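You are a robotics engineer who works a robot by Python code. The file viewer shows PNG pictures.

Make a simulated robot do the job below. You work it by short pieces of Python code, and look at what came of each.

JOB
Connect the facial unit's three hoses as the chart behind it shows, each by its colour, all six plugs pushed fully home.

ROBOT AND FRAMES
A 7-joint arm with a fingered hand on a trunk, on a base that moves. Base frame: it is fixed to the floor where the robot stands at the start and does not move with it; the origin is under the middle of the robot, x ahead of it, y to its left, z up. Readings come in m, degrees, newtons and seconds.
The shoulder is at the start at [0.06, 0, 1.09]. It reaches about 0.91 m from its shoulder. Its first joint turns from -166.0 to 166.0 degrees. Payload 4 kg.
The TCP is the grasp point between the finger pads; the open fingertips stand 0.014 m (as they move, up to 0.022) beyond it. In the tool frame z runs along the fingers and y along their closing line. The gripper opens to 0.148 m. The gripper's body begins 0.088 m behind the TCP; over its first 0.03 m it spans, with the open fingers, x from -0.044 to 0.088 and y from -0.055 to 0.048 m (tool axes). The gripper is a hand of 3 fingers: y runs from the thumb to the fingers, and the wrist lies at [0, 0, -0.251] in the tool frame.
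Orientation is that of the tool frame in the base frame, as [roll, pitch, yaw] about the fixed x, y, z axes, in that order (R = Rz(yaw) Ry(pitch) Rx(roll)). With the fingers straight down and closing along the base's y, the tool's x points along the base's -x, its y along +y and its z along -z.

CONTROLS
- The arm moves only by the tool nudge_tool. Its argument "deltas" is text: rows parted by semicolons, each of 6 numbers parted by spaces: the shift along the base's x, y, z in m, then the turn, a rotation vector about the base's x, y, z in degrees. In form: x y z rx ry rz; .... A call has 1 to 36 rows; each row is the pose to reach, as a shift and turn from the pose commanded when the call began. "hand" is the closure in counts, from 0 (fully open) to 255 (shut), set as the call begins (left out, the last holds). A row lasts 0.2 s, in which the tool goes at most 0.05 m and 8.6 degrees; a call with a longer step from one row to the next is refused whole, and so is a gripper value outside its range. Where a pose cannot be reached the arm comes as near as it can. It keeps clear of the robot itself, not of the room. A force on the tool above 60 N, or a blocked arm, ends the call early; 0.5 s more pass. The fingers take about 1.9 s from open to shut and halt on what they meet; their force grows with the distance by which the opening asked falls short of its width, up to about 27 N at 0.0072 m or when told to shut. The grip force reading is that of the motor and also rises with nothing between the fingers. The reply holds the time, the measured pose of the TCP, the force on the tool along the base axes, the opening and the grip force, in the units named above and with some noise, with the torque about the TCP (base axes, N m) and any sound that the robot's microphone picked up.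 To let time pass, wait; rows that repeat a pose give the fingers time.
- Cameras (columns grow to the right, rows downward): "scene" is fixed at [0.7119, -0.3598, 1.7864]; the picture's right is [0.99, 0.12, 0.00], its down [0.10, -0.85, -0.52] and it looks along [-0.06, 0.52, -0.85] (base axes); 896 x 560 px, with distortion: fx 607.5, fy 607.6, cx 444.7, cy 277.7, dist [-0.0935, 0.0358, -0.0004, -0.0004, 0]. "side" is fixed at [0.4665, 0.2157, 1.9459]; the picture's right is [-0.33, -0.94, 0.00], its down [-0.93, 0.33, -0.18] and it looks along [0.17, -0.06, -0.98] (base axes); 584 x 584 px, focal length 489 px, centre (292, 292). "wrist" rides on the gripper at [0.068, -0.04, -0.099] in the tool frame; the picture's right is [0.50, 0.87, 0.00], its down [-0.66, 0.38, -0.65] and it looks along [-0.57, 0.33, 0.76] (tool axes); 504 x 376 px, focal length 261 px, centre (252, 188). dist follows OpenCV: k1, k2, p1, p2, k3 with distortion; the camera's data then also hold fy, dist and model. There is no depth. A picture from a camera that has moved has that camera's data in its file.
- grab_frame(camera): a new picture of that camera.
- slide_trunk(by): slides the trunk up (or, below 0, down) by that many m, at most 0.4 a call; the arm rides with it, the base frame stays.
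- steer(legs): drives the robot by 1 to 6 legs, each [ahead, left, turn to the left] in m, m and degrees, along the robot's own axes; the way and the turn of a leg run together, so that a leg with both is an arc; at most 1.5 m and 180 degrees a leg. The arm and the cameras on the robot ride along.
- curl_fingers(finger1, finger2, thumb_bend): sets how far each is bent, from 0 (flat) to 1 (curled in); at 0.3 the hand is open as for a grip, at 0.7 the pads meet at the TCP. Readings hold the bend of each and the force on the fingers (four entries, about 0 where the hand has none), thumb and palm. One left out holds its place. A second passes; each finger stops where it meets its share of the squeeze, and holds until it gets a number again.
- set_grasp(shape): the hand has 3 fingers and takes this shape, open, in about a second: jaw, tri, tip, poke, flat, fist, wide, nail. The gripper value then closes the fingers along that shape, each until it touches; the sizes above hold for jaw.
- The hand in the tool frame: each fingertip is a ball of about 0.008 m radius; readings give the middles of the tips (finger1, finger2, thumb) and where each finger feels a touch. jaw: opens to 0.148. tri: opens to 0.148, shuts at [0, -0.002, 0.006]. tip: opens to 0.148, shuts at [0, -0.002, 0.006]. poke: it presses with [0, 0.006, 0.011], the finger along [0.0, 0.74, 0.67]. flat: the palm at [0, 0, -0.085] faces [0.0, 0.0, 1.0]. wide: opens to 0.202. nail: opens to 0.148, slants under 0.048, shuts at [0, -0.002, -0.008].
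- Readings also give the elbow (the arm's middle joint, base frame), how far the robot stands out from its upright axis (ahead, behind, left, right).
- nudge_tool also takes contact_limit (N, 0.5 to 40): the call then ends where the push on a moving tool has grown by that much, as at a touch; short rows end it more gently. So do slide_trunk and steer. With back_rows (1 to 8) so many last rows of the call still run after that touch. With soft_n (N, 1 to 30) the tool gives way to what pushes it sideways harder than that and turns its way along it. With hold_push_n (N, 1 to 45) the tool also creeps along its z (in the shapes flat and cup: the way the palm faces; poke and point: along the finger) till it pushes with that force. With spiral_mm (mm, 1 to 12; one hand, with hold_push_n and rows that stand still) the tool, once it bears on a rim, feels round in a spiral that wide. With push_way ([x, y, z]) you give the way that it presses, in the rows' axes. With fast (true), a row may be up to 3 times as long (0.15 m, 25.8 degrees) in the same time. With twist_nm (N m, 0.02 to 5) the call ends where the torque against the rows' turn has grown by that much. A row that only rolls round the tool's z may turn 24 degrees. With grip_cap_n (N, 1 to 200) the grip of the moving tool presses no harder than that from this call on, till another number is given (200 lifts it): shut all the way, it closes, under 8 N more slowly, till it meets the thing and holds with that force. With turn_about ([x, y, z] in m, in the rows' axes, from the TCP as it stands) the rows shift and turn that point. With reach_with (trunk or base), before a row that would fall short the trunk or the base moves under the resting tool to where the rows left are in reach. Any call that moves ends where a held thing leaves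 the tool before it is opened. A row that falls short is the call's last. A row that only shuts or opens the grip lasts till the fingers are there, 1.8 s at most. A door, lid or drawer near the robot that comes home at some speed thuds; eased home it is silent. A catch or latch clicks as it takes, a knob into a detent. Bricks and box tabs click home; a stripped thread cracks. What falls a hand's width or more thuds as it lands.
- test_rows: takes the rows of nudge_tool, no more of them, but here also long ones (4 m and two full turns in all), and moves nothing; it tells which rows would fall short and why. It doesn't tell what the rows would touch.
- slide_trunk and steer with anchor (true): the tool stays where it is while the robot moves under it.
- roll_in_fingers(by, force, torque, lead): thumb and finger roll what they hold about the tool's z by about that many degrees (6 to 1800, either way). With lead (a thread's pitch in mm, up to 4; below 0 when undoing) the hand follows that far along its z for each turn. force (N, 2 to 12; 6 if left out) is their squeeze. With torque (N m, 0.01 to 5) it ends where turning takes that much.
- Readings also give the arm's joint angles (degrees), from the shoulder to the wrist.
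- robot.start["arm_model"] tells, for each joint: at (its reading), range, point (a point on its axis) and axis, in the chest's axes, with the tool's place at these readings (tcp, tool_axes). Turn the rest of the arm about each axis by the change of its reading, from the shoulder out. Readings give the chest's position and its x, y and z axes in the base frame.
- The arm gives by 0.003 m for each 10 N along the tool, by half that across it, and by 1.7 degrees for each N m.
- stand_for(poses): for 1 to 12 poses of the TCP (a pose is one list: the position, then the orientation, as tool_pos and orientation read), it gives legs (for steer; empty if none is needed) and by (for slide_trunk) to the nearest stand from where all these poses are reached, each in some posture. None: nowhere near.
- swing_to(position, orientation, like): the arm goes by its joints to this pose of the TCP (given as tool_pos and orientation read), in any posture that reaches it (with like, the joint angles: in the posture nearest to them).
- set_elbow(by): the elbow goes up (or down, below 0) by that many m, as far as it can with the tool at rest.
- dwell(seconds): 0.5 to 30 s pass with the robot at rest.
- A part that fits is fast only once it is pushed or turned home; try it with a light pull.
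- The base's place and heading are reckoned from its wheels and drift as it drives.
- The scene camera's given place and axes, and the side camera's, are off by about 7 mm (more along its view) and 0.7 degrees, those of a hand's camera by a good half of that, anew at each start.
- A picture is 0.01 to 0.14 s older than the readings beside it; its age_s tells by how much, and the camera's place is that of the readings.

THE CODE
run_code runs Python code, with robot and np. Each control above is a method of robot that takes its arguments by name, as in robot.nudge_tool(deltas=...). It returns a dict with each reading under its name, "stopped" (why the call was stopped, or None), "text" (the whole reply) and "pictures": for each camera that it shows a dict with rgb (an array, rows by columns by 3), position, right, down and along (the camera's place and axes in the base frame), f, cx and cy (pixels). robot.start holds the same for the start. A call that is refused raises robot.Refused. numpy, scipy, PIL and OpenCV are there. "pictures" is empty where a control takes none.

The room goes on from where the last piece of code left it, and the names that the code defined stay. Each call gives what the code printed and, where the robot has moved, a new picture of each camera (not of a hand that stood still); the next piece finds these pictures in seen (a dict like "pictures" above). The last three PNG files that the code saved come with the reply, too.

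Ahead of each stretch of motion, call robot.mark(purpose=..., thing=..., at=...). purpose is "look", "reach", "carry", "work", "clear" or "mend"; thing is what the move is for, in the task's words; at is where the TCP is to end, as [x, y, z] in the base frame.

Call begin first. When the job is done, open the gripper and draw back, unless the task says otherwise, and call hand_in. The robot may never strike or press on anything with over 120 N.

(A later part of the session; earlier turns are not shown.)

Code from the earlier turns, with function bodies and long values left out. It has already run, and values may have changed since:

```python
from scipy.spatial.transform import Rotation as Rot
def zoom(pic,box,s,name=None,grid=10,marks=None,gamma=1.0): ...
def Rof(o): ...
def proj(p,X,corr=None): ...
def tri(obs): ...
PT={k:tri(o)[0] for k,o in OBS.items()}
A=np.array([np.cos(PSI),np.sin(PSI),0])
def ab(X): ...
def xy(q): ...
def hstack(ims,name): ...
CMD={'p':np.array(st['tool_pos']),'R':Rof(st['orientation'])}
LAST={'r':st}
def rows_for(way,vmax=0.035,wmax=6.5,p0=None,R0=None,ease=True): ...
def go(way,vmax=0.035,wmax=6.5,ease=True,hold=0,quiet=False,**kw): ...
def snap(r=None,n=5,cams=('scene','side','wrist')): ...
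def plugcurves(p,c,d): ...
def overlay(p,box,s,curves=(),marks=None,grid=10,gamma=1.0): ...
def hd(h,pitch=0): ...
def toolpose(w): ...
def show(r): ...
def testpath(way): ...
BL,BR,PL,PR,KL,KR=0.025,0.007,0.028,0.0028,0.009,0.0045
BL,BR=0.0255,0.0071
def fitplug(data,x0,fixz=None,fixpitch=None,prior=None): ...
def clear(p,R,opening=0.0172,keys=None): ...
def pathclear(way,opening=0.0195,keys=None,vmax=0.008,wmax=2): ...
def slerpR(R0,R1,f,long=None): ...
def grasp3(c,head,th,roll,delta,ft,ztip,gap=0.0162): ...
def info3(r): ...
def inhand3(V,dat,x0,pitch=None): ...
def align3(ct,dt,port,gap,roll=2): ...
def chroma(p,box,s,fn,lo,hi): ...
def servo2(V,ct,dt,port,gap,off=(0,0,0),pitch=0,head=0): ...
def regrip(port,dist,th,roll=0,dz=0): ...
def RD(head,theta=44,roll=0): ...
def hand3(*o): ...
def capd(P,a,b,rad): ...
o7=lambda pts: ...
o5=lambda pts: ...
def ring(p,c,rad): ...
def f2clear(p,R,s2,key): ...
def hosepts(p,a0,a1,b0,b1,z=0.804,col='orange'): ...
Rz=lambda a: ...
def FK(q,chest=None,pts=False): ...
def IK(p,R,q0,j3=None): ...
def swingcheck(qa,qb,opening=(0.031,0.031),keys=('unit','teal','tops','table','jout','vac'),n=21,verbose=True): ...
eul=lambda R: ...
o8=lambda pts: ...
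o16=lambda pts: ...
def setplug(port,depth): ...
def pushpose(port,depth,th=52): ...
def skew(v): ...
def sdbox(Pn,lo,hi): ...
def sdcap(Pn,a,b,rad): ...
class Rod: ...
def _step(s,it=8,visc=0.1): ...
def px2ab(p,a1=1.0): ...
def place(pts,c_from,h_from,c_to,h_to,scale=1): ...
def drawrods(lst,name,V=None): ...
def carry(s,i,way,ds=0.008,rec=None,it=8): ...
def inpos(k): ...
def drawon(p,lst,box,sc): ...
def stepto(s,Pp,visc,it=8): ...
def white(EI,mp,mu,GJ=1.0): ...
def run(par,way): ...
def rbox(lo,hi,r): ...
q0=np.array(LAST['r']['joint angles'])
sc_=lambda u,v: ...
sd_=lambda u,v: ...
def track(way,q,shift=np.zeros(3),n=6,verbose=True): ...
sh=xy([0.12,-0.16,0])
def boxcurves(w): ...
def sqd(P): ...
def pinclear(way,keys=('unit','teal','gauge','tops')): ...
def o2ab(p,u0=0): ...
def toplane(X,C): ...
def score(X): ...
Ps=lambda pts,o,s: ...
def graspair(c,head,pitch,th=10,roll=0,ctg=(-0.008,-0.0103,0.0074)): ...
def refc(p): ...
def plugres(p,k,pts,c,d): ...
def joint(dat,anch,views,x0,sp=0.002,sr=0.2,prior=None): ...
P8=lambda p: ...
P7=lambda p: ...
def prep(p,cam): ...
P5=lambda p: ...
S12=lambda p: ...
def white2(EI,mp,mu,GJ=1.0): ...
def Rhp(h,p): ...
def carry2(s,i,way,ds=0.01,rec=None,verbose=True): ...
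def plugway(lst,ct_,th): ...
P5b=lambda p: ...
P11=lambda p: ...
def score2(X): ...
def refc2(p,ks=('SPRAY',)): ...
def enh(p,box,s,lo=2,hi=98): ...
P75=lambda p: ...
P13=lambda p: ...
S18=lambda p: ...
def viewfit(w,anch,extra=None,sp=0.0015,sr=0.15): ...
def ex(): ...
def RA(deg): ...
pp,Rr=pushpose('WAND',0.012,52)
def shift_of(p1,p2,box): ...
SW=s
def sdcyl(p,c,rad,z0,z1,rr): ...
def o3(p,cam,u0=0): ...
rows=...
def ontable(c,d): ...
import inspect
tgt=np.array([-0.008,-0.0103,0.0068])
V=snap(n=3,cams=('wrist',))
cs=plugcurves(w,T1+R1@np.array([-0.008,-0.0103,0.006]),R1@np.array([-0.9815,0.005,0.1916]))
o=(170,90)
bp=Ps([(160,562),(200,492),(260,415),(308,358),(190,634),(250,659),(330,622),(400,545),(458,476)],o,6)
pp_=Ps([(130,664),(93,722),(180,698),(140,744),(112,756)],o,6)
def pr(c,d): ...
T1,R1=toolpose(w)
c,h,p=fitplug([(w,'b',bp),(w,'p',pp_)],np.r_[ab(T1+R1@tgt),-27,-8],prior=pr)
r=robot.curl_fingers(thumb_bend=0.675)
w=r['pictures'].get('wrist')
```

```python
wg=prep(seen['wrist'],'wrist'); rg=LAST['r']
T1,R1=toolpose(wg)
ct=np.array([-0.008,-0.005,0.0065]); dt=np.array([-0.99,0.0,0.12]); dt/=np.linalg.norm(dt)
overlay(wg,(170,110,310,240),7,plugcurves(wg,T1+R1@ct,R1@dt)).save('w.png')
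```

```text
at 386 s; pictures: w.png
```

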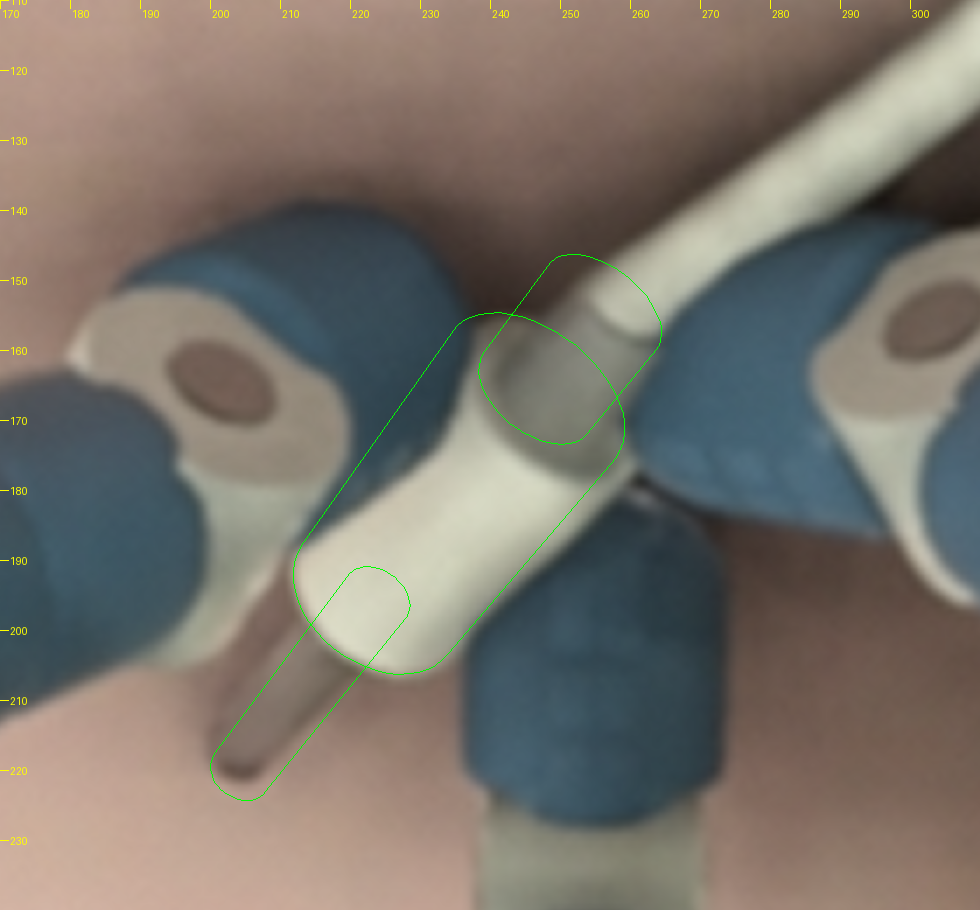

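```python
o=(170,110)
bp=Ps([(292,575),(310,620),(350,657),(400,678),(445,662),(500,607),(570,535),(630,468),(476,330)],o,7)
pp_=Ps([(270,660),(222,740),(335,685),(275,752),(238,782),(216,765)],o,7)
def pr(c,d):
    c_=R1.T@(c-T1); d_=R1.T@d
    z=lambda x:(c_+d_*(x-c_[0])/d_[0])[2]
    return np.array([(z(-0.004)-0.0062)/0.0005])
c,h,p=fitplug([(wg,'b',bp),(wg,'p',pp_)],np.r_[ab(T1+R1@ct),-27,-8],prior=pr)
ct=R1.T@(c-T1); dt=R1.T@hd(h,p); print(ct,dt)
overlay(wg,(170,110,310,240),7,plugcurves(wg,T1+R1@ct,R1@dt)).save('w.png')
th=np.degrees(np.arctan2(dt[2],-dt[0])); print('th',th)
CMD['p']=np.array(rg['tool_pos']); CMD['R']=Rof(rg['orientation'])
wp=[(0.648,-0.336,0.87,-26,-4),(0.65,-0.31,0.97,-22,10),(0.66,-0.16,1.10,-12,18),(0.62,0.04,1.16,-10,22),(0.55,0.22,1.08,-15,20),(0.52,0.32,0.95,-12,8),(0.54,0.338,0.86,-2,0)]
way=plugway(wp,ct,th)+[align3(ct,dt,PT['JIN'],0.010,0)]
print(testpath(way))
print(pathclear(way,0.0172)); print(pinclear(way))
q=np.array(rg['joint_angles']) if 'joint_angles' in rg else None
print(list(rg.keys()))
```

```text
plug [  0.6509  -0.3355   0.8102 -27.185   -9.6373] sd [0.0005 0.0001 0.0005 0.3517 0.5133] res [ 0.7  0.1 -0.3  0.5  0.5  0.5  0.4  0.3  0.6  0.7 -1.5 -1.  -0.8  0.1 -0.2 -0.4]
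[-0.0085 -0.0043  0.0066] [-0.9846 -0.0289  0.1724]
th 9.931936713511464
every row is in reach
{'unit': 10.8, 'teal': 22.9, 'gauge': 44.8, 'tops': 41.6, 'vac': 203.5, 'vacboot': 212.7, 'inner': 149.6, 'plug': 235.0, 'table': 8.4, 'plughome': 242.9, 'airplug': 132.7, 'jout': 10.6, 'square': 89.2, 'w2': 137.7, 'chart': 269.6, 'w1hose': 3.1, 'ostr': 152.5, 'airboot': 144.5, 'w2hose': 3.1}
{'unit': 59.1, 'teal': 7.0, 'gauge': 117.5, 'tops': 42.3}
['stopped', 'text', 't', 'tool_pos', 'orientation', 'contact_force', 'mean force', 'torque', 'finger_gap', 'gripper_force', 'shape', 'bend', 'finger forces', 'fingertips', 'touch', 'joint angles', 'elbow', 'trunk travel left (down, up)', 'robot x, y, heading', 'stands out', 'chest position', 'chest axes', 'pictures']
at 386 s; pictures: scene, wrist, side, w.png
```

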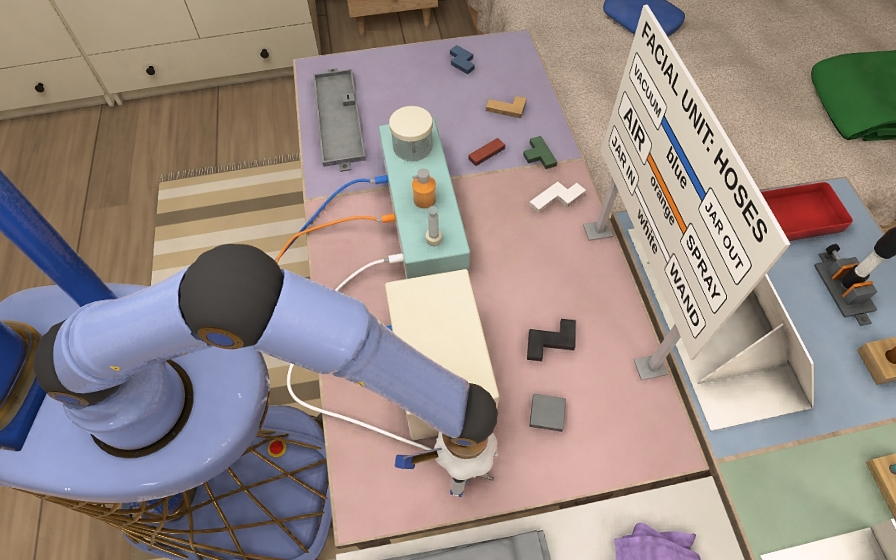

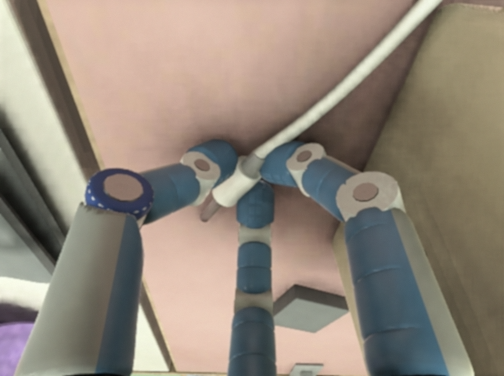

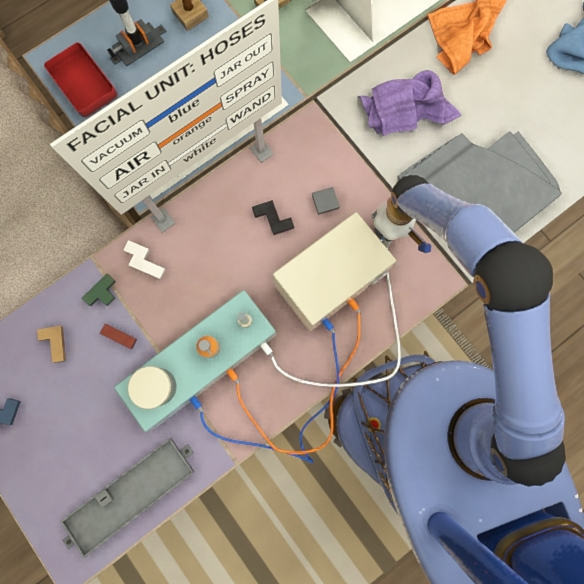

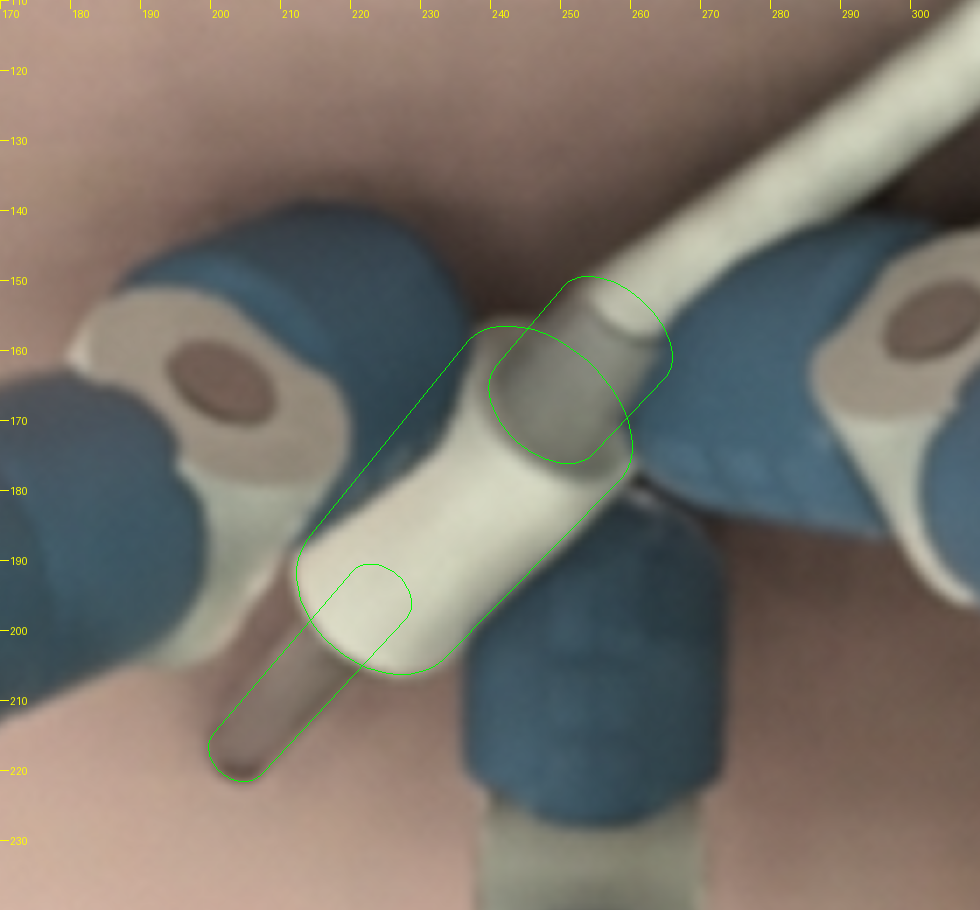

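```python
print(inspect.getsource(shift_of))
q0=np.array(rg['joint angles']); sh=shift_of(rg)
pp,Rr=pushpose('JIN',0.012)
qs=track(way+[(way[-1][0]+A*0.024,way[-1][1]),(pp,Rr),(pp+A*0.022,Rr)],q0,sh)
print(testpath(way+[(way[-1][0]+A*0.024,way[-1][1]),(pp,Rr),(pp+A*0.022,Rr)]))
rows=rows_for(way,0.024,4); print(len(rows))
print(clear(way[-1][0]+A*0.024,way[-1][1],0.0172), clear(pp+A*0.018,Rr,0.0172))
```

```text
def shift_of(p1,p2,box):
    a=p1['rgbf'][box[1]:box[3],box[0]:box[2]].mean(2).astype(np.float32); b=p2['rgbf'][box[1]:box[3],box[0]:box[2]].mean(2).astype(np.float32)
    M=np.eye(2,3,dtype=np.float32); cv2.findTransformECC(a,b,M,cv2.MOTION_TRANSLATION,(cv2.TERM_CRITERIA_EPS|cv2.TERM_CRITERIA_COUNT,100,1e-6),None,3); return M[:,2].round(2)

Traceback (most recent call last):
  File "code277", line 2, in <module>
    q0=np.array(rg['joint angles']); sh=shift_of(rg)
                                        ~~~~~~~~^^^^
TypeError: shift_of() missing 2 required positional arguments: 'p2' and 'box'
at 386 s; pictures: none, as the robot has not moved
```

```python
q0=np.array(rg['joint angles']); sh=np.array(rg['tool_pos'])-FK(q0)[0]; print(sh)
pp,Rr=pushpose('JIN',0.012)
qs=track(way+[(way[-1][0]+A*0.024,way[-1][1]),(pp,Rr),(pp+A*0.022,Rr)],q0,sh)
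print(testpath(way+[(way[-1][0]+A*0.024,way[-1][1]),(pp,Rr),(pp+A*0.022,Rr)]))
rows=rows_for(way,0.024,4); print(len(rows))
print(clear(way[-1][0]+A*0.024,way[-1][1],0.0172), clear(pp+A*0.018,Rr,0.0172))
```

```text
[ 0.0015 -0.0007  0.0068]
[ 0.642 -0.328  0.876] [ -3.3  35.6  -3.6 104.6   2.2  34.  -82.8] err 0 reach 0.635
[ 0.642 -0.302  0.973] [ -9.6  17.7  -5.7 116.3  -2.8  26.4 -78.9] err 0 reach 0.574
[ 0.651 -0.154  1.102] [-25.8   3.1   0.2 112.8 -15.1  38.7 -60. ] err 0 reach 0.54
[0.61  0.046 1.161] [-44.3   6.1  14.2 100.2 -31.2  56.4 -26. ] err 0 reach 0.512
[0.541 0.227 1.081] [-66.2  28.4  18.1  83.4 -41.1  68.9   4.4] err 0 reach 0.499
[0.511 0.326 0.954] [-70.   49.7  21.3  66.8 -37.1  66.4   3.6] err 0 reach 0.531
[0.531 0.343 0.865] [-65.1  62.   25.3  59.2 -35.9  61.2 -11.2] err 0 reach 0.562
[0.544 0.342 0.846] [-64.   64.6  25.7  57.6 -36.9  59.6 -15.8] err 0 reach 0.57
[0.568 0.342 0.846] [-63.3  67.5  25.9  51.3 -36.6  62.1 -19.5] err 0 reach 0.589
[0.559 0.338 0.848] [-96.1  62.3 -12.7  78.2 -64.   43.4  64. ] err 0 reach 0.477
[0.581 0.338 0.848] [-93.7  63.4 -12.7  75.7 -63.9  42.5  61.8] err 0 reach 0.492
every row is in reach
47
{'unit': 327.6, 'teal': -0.3, 'gauge': 474.9, 'tops': 17.6, 'vac': 365.9, 'vacboot': 366.7, 'inner': 434.0, 'plug': -1.8, 'table': 27.4, 'plughome': 242.4, 'airplug': 438.1, 'jout': 28.2, 'square': 578.8, 'w2': 719.4, 'chart': 357.6, 'w1hose': 557.5, 'ostr': 366.4, 'airboot': 439.4, 'w2hose': 564.9} {'unit': 334.3, 'teal': 2.1, 'gauge': 483.0, 'tops': 28.4, 'vac': 367.4, 'vacboot': 368.8, 'inner': 435.5, 'plug': 1.4, 'table': 26.6, 'plughome': 246.5, 'airplug': 441.3, 'jout': 17.5, 'square': 586.1, 'w2': 726.6, 'chart': 367.1, 'w1hose': 562.4, 'ostr': 369.9, 'airboot': 443.0, 'w2hose': 567.2}
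at 386 s; pictures: scene, wrist, side
```

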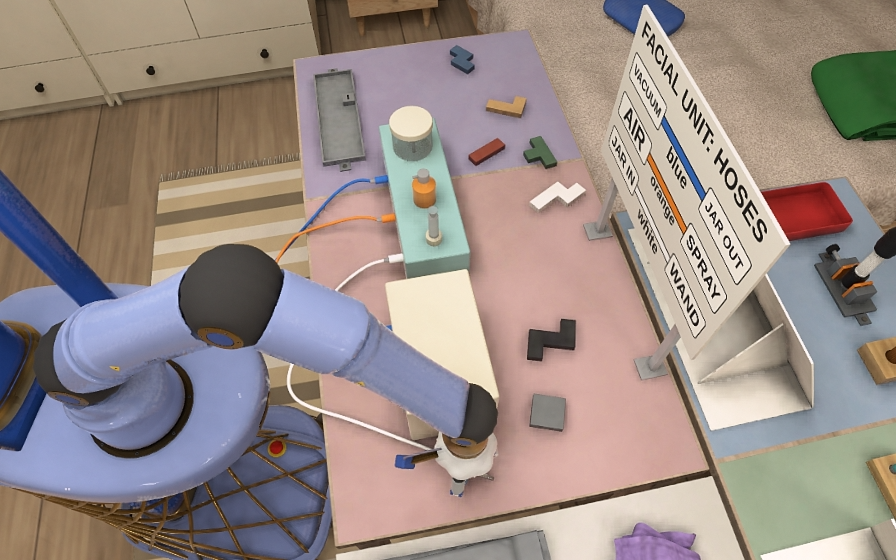

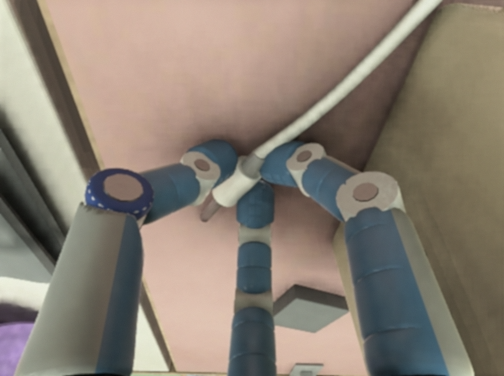

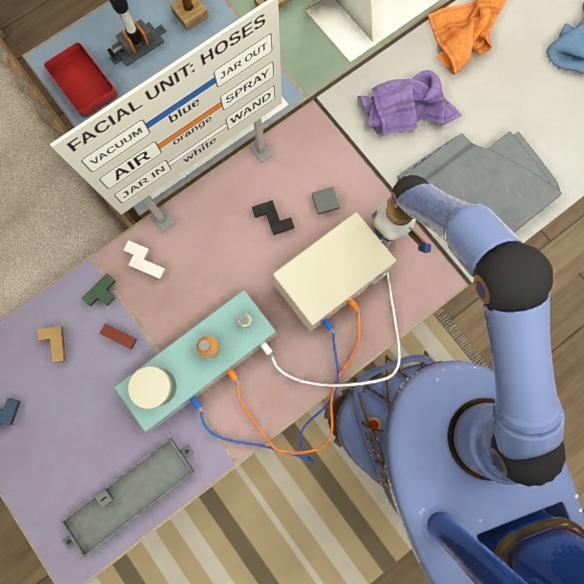

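```python
sc=prep(seen['scene'],'scene'); sd_=prep(seen['side'],'side')
a_=zoom(sc,(305,130,405,200),9); b_=zoom(sd_,(140,400,230,490),8)
a_.save('a.png'); b_.save('b.png')
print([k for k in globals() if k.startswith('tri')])
```

```text
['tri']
at 386 s; pictures: a.png, b.png
```

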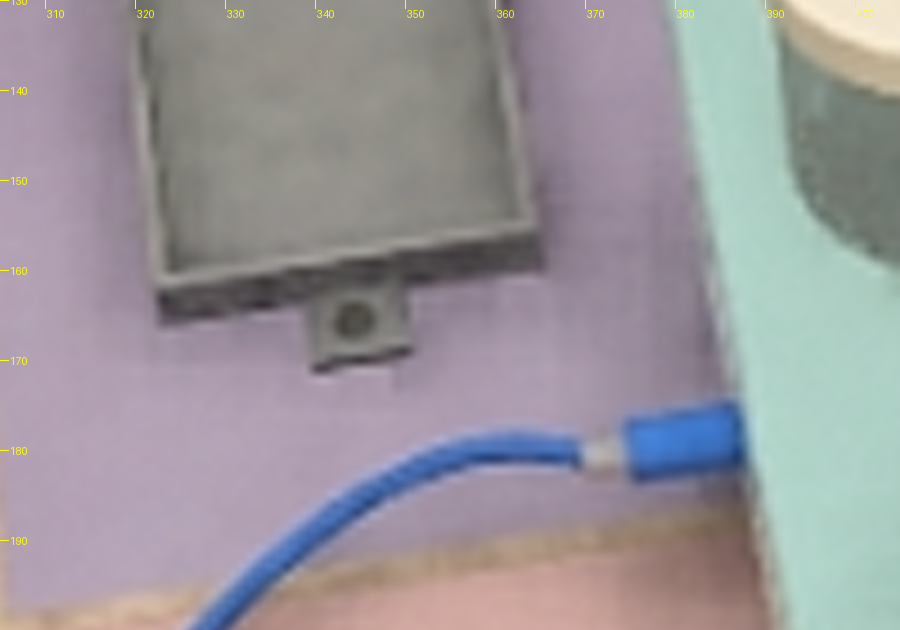

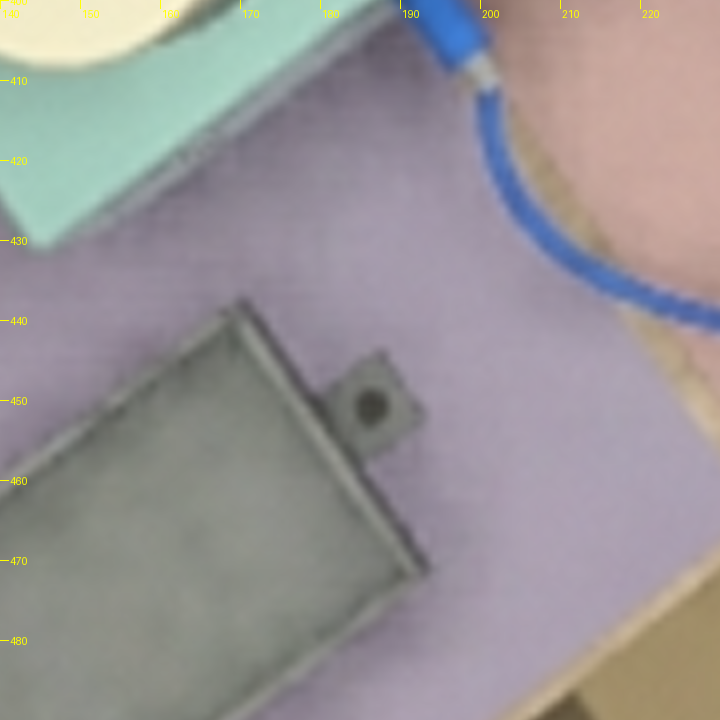

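```python
wp=[(0.648,-0.336,0.87,-26,-4),(0.655,-0.31,0.97,-22,8),(0.67,-0.16,1.095,-12,13),(0.63,0.04,1.155,-10,18),(0.55,0.22,1.08,-15,19),(0.52,0.32,0.95,-12,8),(0.54,0.338,0.86,-2,0)]
way=plugway(wp,ct,th)+[align3(ct,dt,PT['JIN'],0.011,0)]
qs=track(way,q0,sh)
pc_=pathclear(way,0.0172,keys=('unit','teal','tops','jout','table')); print(pc_,pinclear(way))
rows=rows_for(way,0.024,4)
tt=testpath(way); print(tt)
if 'every row' in tt and min(q[1] for q in qs)>4:
    robot.mark(purpose='carry',thing='second plug of the white hose, to JAR IN',at=[float(v) for v in way[-1][0]])
    # 36 rows at the most in a call: two calls that join without a halt in speed
    allrows=rows_for(way,0.0315,5); print(len(allrows))
```

```text
[ 0.642 -0.328  0.876] [ -3.3  35.6  -3.6 104.6   2.2  34.  -82.8] err 0 reach 0.635
[ 0.647 -0.302  0.974] [ -9.   19.2  -5.2 113.3  -2.   29.9 -79.7] err 0 reach 0.588
[ 0.661 -0.154  1.098] [-24.3   7.4   0.4 106.5 -10.5  44.8 -64.8] err 0 reach 0.569
[0.62  0.046 1.157] [-44.8   9.   11.3  95.7 -26.2  58.6 -31.4] err 0 reach 0.535
[0.541 0.227 1.082] [-68.1  28.1  14.7  82.9 -38.3  68.3   2.4] err 0 reach 0.502
[0.511 0.326 0.954] [-71.8  49.2  17.9  66.8 -34.4  65.5   2.3] err 0 reach 0.531
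[0.531 0.343 0.865] [-66.5  61.5  22.4  59.2 -32.9  60.4 -12.4] err 0 reach 0.562
[0.543 0.342 0.846] [-65.3  64.   22.8  57.8 -34.   58.8 -16.8] err 0 reach 0.57
{'unit': 10.9, 'teal': 23.9, 'tops': 42.6, 'table': 8.4, 'jout': 10.0} {'unit': 59.0, 'teal': 8.0, 'gauge': 119.8, 'tops': 43.1}
every row is in reach
36
at 386 s; pictures: scene, wrist, side
```

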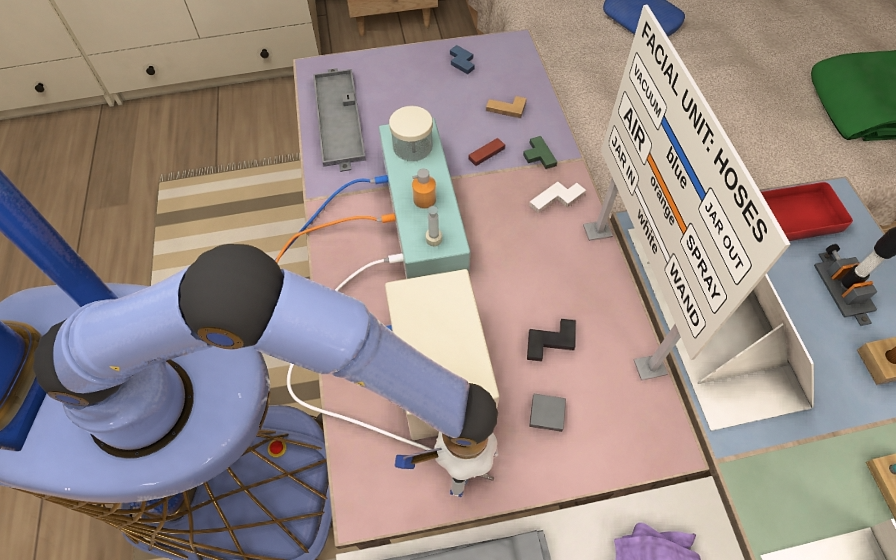

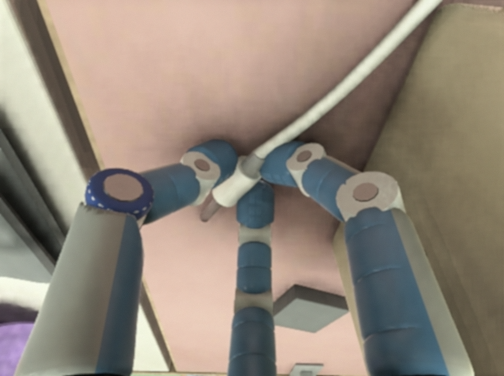

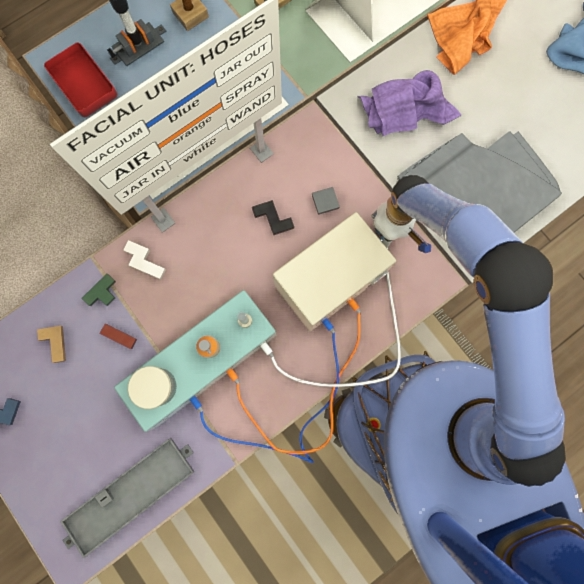

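```python
way1=way[:4]; way2=way[4:]
r=go(way1,vmax=0.022,wmax=3.5); info3(r)
```

```text
t: 390.0 | tool_pos: [0.6696, 0.0743, 1.1122] | orientation: [-179.7, 24.2, -173.8] | contact_force: [-0.2, 0.4, -0.2] | torque: [0.03, 0.01, 0.0] | finger_gap: 0.0066 | gripper_force: 0.1 | bend: [0.68, 0.68, 0.67] | finger forces: [0.1, 0.0, 0.0, 0.0, 0.0, 0.1] | fingertips: [[0.0096, 0.0057, 0.0062], [-0.0102, 0.0065, 0.0048], [-0.0004, -0.0131, 0.0065]] | joint angles: [-24.6, 6.7, 3.8, 105.1, -13.2, 46.5, -60.6] | stopped in row 20: the held thing left the tool; the commanded pose is now the measured one
TCP ab [ 0.6607 -0.1316  1.1122] F ab [-0.0697  0.4418 -0.2   ]
0 tip [ 0.6558 -0.1249  1.1026] no touch
1 tip [ 0.6731 -0.1275  1.112 ] no touch
2 tip [ 0.6611 -0.1451  1.1065] no touch
at 390 s; pictures: scene, wrist, side
```

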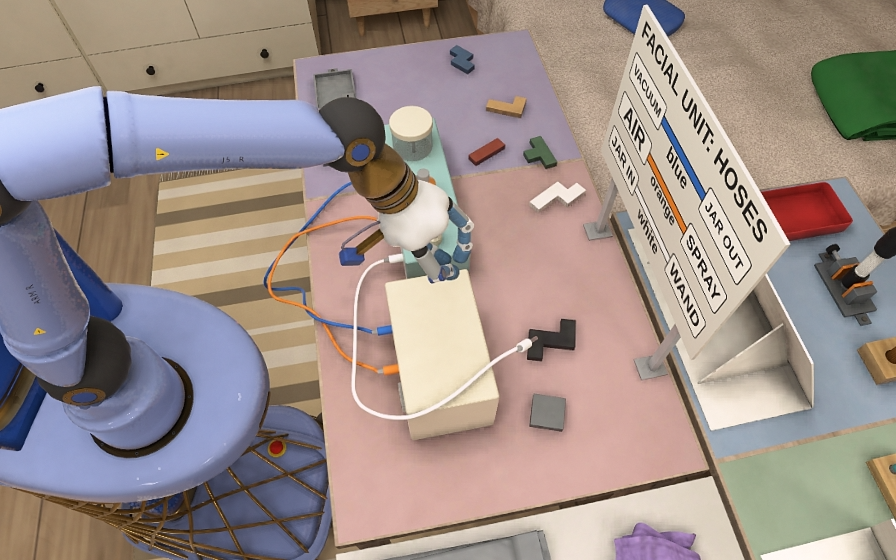

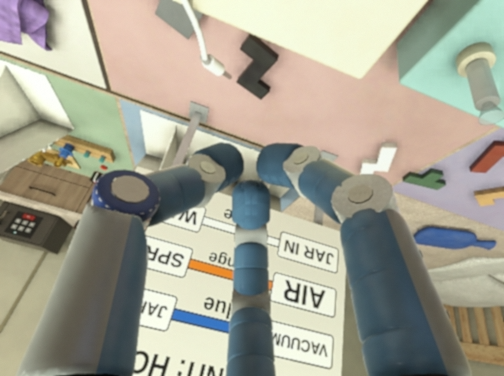

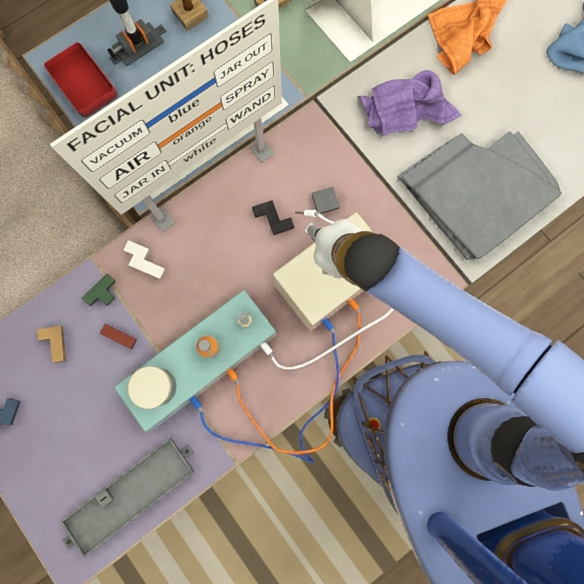

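```python
V=snap(n=5)
sc,sd_,w=V['scene'],V['side'],V['wrist']
zoom(sc,(330,230,600,460),3.6).save('a.png')
zoom(sd_,(230,170,420,390),4.4).save('b.png')
zoom(w,(140,0,320,120),5.5).save('c.png')
```

```text
at 391 s; pictures: a.png, b.png, c.png
```

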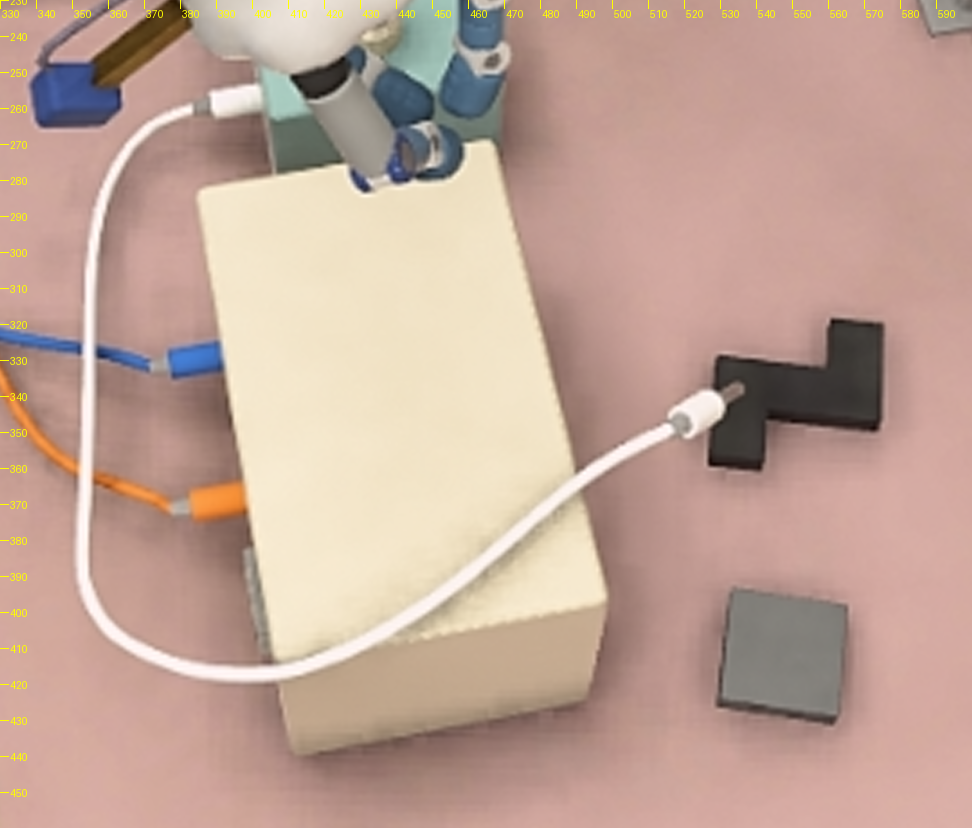

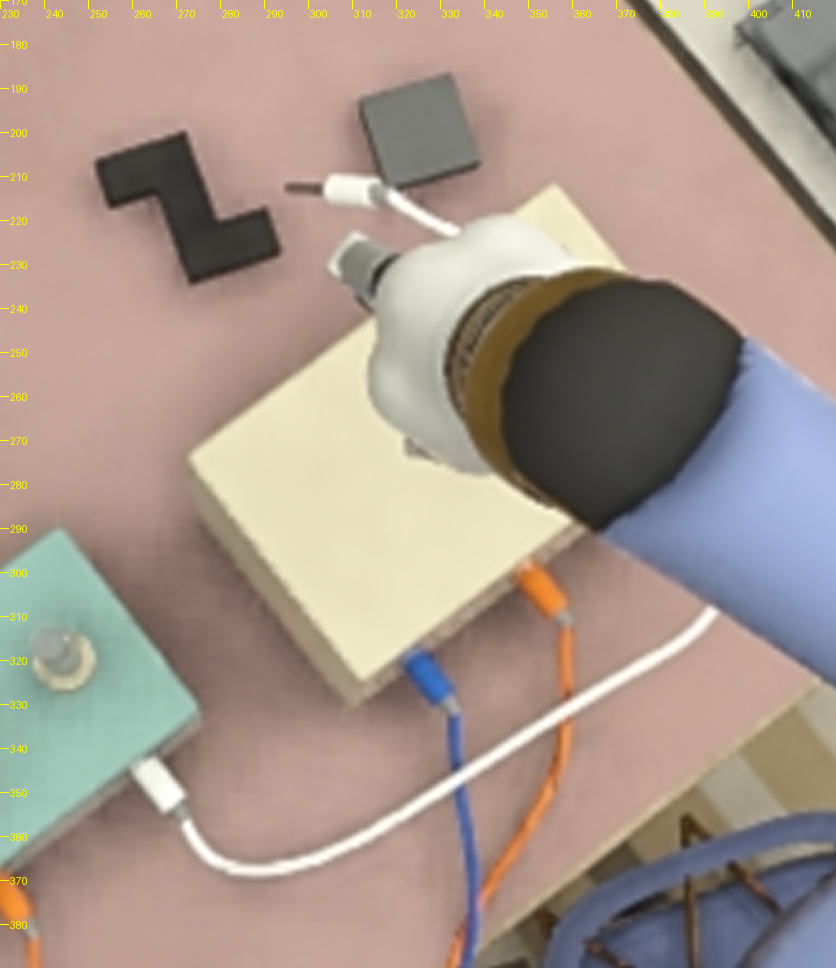

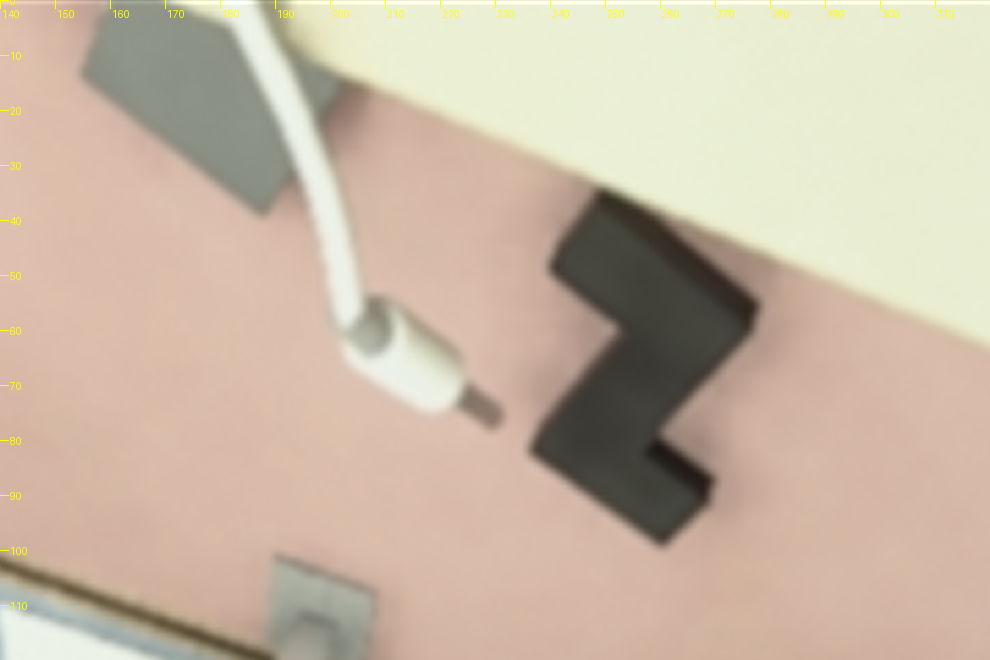

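```python
tipS=Ps([(742,385)],(330,230),3.6)[0]; tipD=Ps([(287,187)],(230,170),4.4)[0]; tipW=Ps([(499,421)],(140,0),5.5)[0]
bS=Ps([(678,424)],(330,230),3.6)[0]; bD=Ps([(385,195)],(230,170),4.4)[0]; bW=Ps([(350,315)],(140,0),5.5)[0]
Xt,e1=tri([(sc,tipS),(sd_,tipD),(w,tipW)]); Xb,e2=tri([(sc,bS),(sd_,bD),(w,bW)])
print(ab(Xt),e1,ab(Xb),e2); d=ab(Xt-Xb); print(np.linalg.norm(d),np.degrees(np.arctan2(d[1],d[0])),np.degrees(np.arcsin(d[2]/np.linalg.norm(d))))
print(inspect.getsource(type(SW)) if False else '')
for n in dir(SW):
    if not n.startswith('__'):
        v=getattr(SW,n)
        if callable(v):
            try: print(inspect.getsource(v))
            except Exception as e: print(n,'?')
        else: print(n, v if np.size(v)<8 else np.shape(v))
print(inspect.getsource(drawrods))
```

```text
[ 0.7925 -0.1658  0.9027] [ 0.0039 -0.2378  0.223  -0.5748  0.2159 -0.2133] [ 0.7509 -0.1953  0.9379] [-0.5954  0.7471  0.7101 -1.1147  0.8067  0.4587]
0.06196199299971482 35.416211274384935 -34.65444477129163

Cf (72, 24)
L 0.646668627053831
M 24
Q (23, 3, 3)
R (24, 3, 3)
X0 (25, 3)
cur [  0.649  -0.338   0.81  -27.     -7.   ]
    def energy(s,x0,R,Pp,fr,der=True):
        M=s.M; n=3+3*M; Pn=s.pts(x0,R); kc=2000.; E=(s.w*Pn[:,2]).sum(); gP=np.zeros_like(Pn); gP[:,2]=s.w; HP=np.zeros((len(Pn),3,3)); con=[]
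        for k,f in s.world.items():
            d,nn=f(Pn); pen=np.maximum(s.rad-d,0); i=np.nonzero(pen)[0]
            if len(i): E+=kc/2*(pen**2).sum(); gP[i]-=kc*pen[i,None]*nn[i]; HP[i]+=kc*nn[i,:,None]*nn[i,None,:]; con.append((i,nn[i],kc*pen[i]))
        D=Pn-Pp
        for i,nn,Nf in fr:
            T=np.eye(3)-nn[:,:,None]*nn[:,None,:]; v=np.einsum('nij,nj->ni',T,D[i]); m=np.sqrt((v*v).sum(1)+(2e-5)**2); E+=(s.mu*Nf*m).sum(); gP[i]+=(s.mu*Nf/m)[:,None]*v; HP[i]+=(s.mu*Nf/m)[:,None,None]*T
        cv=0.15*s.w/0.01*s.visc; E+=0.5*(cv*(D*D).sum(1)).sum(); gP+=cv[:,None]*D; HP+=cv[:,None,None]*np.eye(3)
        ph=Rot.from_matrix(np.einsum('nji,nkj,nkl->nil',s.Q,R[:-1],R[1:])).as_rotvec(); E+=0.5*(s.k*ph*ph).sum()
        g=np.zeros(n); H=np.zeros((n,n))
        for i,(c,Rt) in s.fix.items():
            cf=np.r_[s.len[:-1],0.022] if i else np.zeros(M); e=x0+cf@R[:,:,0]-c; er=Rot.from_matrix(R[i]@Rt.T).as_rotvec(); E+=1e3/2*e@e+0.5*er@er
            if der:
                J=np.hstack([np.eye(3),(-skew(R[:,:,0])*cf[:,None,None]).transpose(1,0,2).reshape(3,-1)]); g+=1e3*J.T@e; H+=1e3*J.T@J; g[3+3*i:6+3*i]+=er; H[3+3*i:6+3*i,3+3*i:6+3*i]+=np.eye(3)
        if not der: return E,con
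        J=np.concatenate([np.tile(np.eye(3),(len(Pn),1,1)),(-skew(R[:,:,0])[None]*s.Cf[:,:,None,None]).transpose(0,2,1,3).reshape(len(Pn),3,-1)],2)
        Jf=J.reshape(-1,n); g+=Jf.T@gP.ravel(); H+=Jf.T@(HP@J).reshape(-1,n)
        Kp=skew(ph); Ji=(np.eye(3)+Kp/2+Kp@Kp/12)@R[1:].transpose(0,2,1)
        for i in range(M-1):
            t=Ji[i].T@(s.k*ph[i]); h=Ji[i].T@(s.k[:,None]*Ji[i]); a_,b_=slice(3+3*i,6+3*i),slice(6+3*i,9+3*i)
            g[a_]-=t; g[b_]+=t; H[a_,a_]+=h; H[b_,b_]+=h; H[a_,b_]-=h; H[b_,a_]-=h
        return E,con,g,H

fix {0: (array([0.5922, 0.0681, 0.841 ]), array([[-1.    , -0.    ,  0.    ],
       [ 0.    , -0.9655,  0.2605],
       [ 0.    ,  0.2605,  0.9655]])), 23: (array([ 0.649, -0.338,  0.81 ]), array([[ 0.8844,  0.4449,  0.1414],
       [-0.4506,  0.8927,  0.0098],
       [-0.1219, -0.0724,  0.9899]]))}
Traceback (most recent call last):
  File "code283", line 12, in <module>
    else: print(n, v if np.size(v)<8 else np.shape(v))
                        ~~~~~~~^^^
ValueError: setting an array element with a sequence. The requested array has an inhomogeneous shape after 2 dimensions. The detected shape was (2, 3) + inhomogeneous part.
at 391 s; pictures: none, as the robot has not moved
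```

```python
import copy
def load(s,j=None):
    j=s.M-1 if j is None else j
    c,Rt=s.fix[j]; F=1e3*(s.plug(1)[:3]-c); Mo=Rot.from_matrix(s.R[j]@Rt.T).as_rotvec()
    q=s.plug(1); Rp=Rhp(q[3],q[4])
    return Rp.T@F,Rp.T@Mo
s=copy.deepcopy(SW); rec=[]
path=[(0.648,-0.336,0.87,-26,-4),(0.652,-0.325,0.92,-24,2),(0.655,-0.31,0.97,-22,8),(0.663,-0.245,1.04,-17,11),(0.668,-0.19,1.08,-13,13)]
for q in path:
    carry2(s,1,[q],rec=rec,verbose=False); F,Mo=load(s); print(q,'F',F.round(2),'M(twist,pitchdown,yaw)',Mo.round(3))
s_slip=copy.deepcopy(s)
for q in wp[2:]+[(0.554,0.3376,0.841,0,0)]:
    carry2(s,1,[q],rec=rec,verbose=False); F,Mo=load(s); print(q,'F',F.round(2),'M',Mo.round(3))
drawrods(rec,'a.png')
s=copy.deepcopy(s_slip); del s.fix[s.M-1]
for k in range(60): s.step(8)
print(s.plug(1))
X=s.nodes()
a_=overlay(sc,(330,230,600,460),3.6,[proj(sc,xy(X))]); b_=overlay(sd_,(230,170,420,390),3.76,[proj(sd_,xy(X))]); hstack([a_,b_],'b.png')
```

```text
(0.648, -0.336, 0.87, -26, -4) F [-0.46  0.33 -0.62] M(twist,pitchdown,yaw) [ 0.004 -0.038 -0.029]
(0.652, -0.325, 0.92, -24, 2) F [-0.61  0.36 -0.69] M(twist,pitchdown,yaw) [ 0.004 -0.043 -0.03 ]
(0.655, -0.31, 0.97, -22, 8) F [-0.72  0.24 -0.64] M(twist,pitchdown,yaw) [ 0.003 -0.041 -0.022]
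(0.663, -0.245, 1.04, -17, 11) F [-0.72  0.26 -0.9 ] M(twist,pitchdown,yaw) [ 0.002 -0.064 -0.017]
(0.668, -0.19, 1.08, -13, 13) F [-0.8   0.15 -1.01] M(twist,pitchdown,yaw) [-0.001 -0.073 -0.006]
(0.67, -0.16, 1.095, -12, 13) F [-0.83  0.07 -1.08] M [-0.002 -0.077  0.002]
(0.63, 0.04, 1.155, -10, 18) F [-1.07 -0.67 -1.37] M [-0.01  -0.094  0.063]
(0.55, 0.22, 1.08, -15, 19) F [ 3.58 -4.86 -0.35] M [-0.02  -0.062  0.085]
(0.52, 0.32, 0.95, -12, 8) F [ 0.22 -0.44 -0.44] M [-0.022 -0.048  0.079]
(0.54, 0.338, 0.86, -2, 0) F [ 0.34 -0.47 -0.38] M [-0.009 -0.025  0.092]
(0.554, 0.3376, 0.841, 0, 0) F [ 0.21 -0.54 -0.42] M [-0.004 -0.021  0.091]
[ 0.6682 -0.1228  0.9711  5.2429 17.2861]
at 391 s; pictures: a.png, b.png
```

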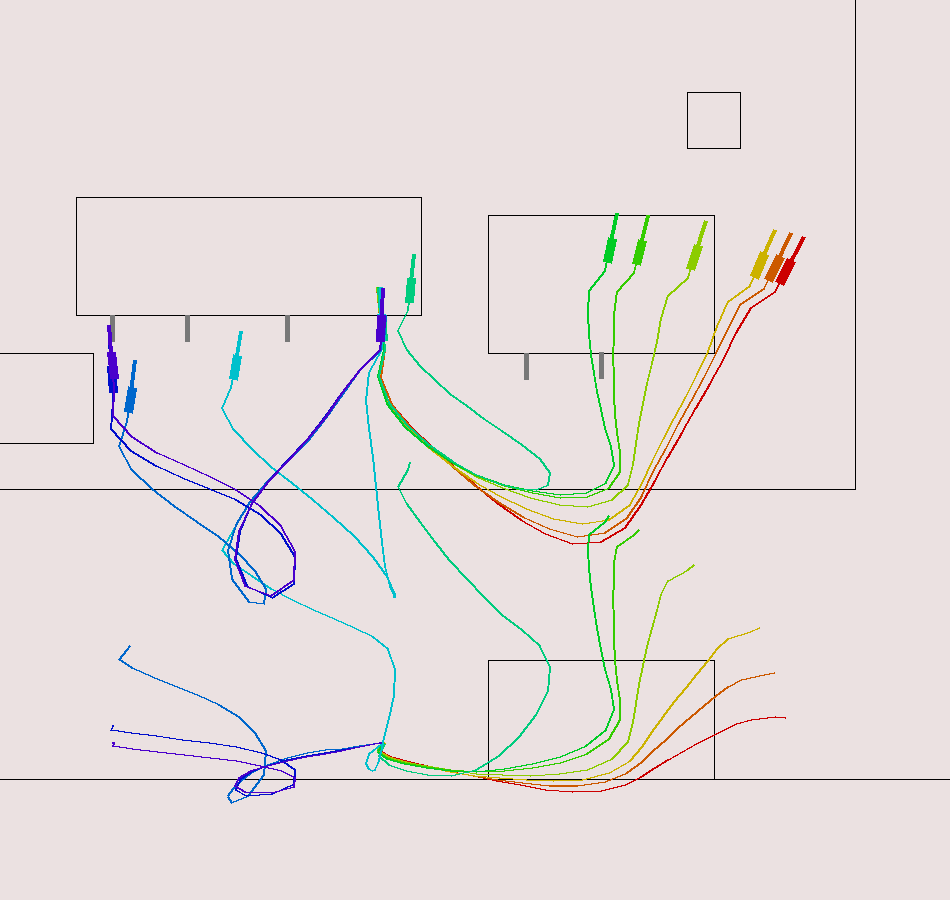

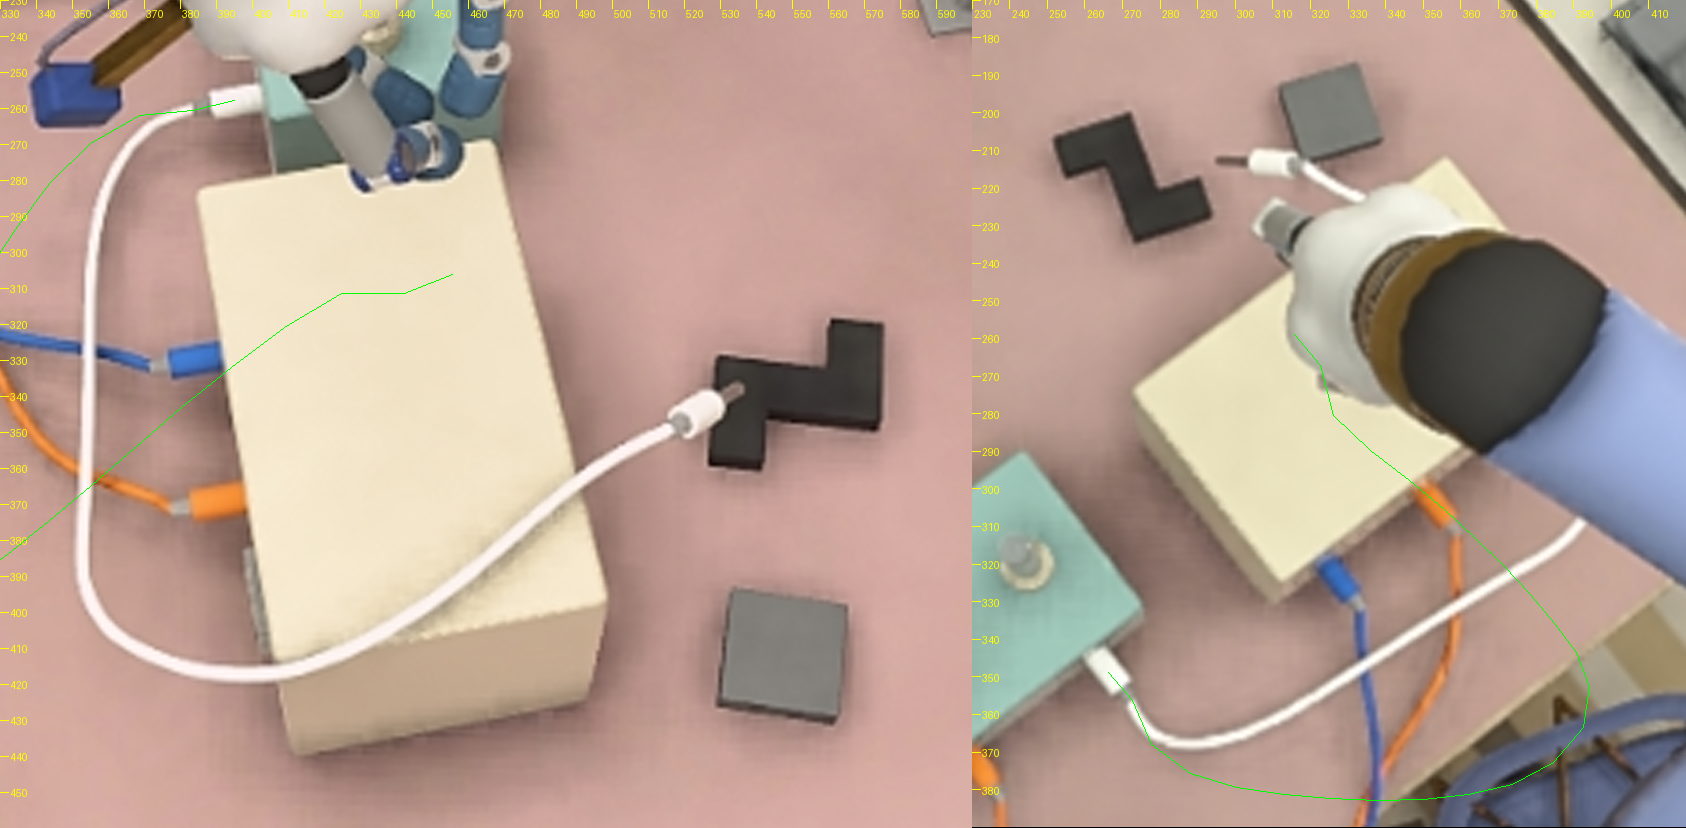

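```python
import time
t0=time.time()
s=copy.deepcopy(s_slip); rec=[]
for q in wp[2:]+[(0.554,0.3376,0.841,0,0)]: carry2(s,1,[q],verbose=False)
s_end=copy.deepcopy(s)
def rollto(s,deg,step=10,n=2):
    j=s.M-1; k=int(np.ceil(abs(deg)/step))
    for i in range(k):
        s.rel=Rot.from_rotvec([np.radians(deg/k),0,0]).as_matrix()@s.rel
        q=s.cur; s.fix[j]=(q[:3].copy(),Rhp(q[3],q[4])@s.rel)
        for _ in range(n): s.step(8)
def energy_el(s):
    ph=Rot.from_matrix(np.einsum('nji,nkj,nkl->nil',s.Q,s.R[:-1],s.R[1:])).as_rotvec(); return 0.5*(s.k*ph*ph).sum()
STATES={}
for sg in (-1,1):
    s=copy.deepcopy(s_end); rec=[s.nodes()]
    for k in range(1,10):
        rollto(s,sg*45); F,Mo=load(s); rec.append(s.nodes()); STATES[sg*45*k]=copy.deepcopy(s)
        print(sg*45*k,'F',F.round(2),'M',Mo.round(3),'E %.3f'%energy_el(s),'zmax %.3f'%s.nodes()[:,2].max())
    drawrods(rec,'a.png' if sg<0 else 'b.png')
print(time.time()-t0)
```

```text
-45 F [ 0.22 -0.41 -0.26] M [-0.004  0.002  0.077] E 0.068 zmax 0.851
-90 F [ 0.2  -0.27 -0.2 ] M [0.001 0.011 0.059] E 0.067 zmax 0.862
-135 F [ 0.2  -0.15 -0.19] M [0.012 0.013 0.042] E 0.072 zmax 0.860
-180 F [ 0.22 -0.03 -0.21] M [0.024 0.012 0.028] E 0.087 zmax 0.852
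-225 F [ 0.25  0.07 -0.25] M [0.036 0.007 0.017] E 0.113 zmax 0.849
-270 F [ 0.3   0.17 -0.29] M [0.05  0.001 0.007] E 0.148 zmax 0.853
-315 F [ 0.34  0.2  -0.35] M [ 0.062 -0.007  0.006] E 0.186 zmax 0.850
-360 F [ 0.39  0.19 -0.4 ] M [ 0.072 -0.013  0.014] E 0.230 zmax 0.842
-405 F [ 0.39  0.13 -0.4 ] M [ 0.079 -0.009  0.035] E 0.280 zmax 0.841
45 F [ 0.18 -0.53 -0.48] M [-0.01  -0.031  0.088] E 0.080 zmax 0.844
90 F [-0.09 -0.63 -0.53] M [-0.005 -0.036  0.082] E 0.078 zmax 0.849
135 F [ 0.22 -0.43 -0.38] M [-0.017 -0.033  0.07 ] E 0.087 zmax 0.851
180 F [ 0.16 -0.41 -0.41] M [-0.027 -0.039  0.06 ] E 0.102 zmax 0.846
225 F [ 0.08 -0.33 -0.47] M [-0.038 -0.046  0.045] E 0.129 zmax 0.841
270 F [ 0.03 -0.28 -0.5 ] M [-0.05  -0.049  0.034] E 0.164 zmax 0.841
315 F [ 0.02 -0.2  -0.53] M [-0.062 -0.054  0.021] E 0.209 zmax 0.840
360 F [ 0.03 -0.13 -0.52] M [-0.075 -0.053  0.013] E 0.261 zmax 0.840
405 F [ 0.06 -0.06 -0.47] M [-0.087 -0.048  0.007] E 0.320 zmax 0.841
15.073899030685425
at 391 s; pictures: a.png, b.png
```

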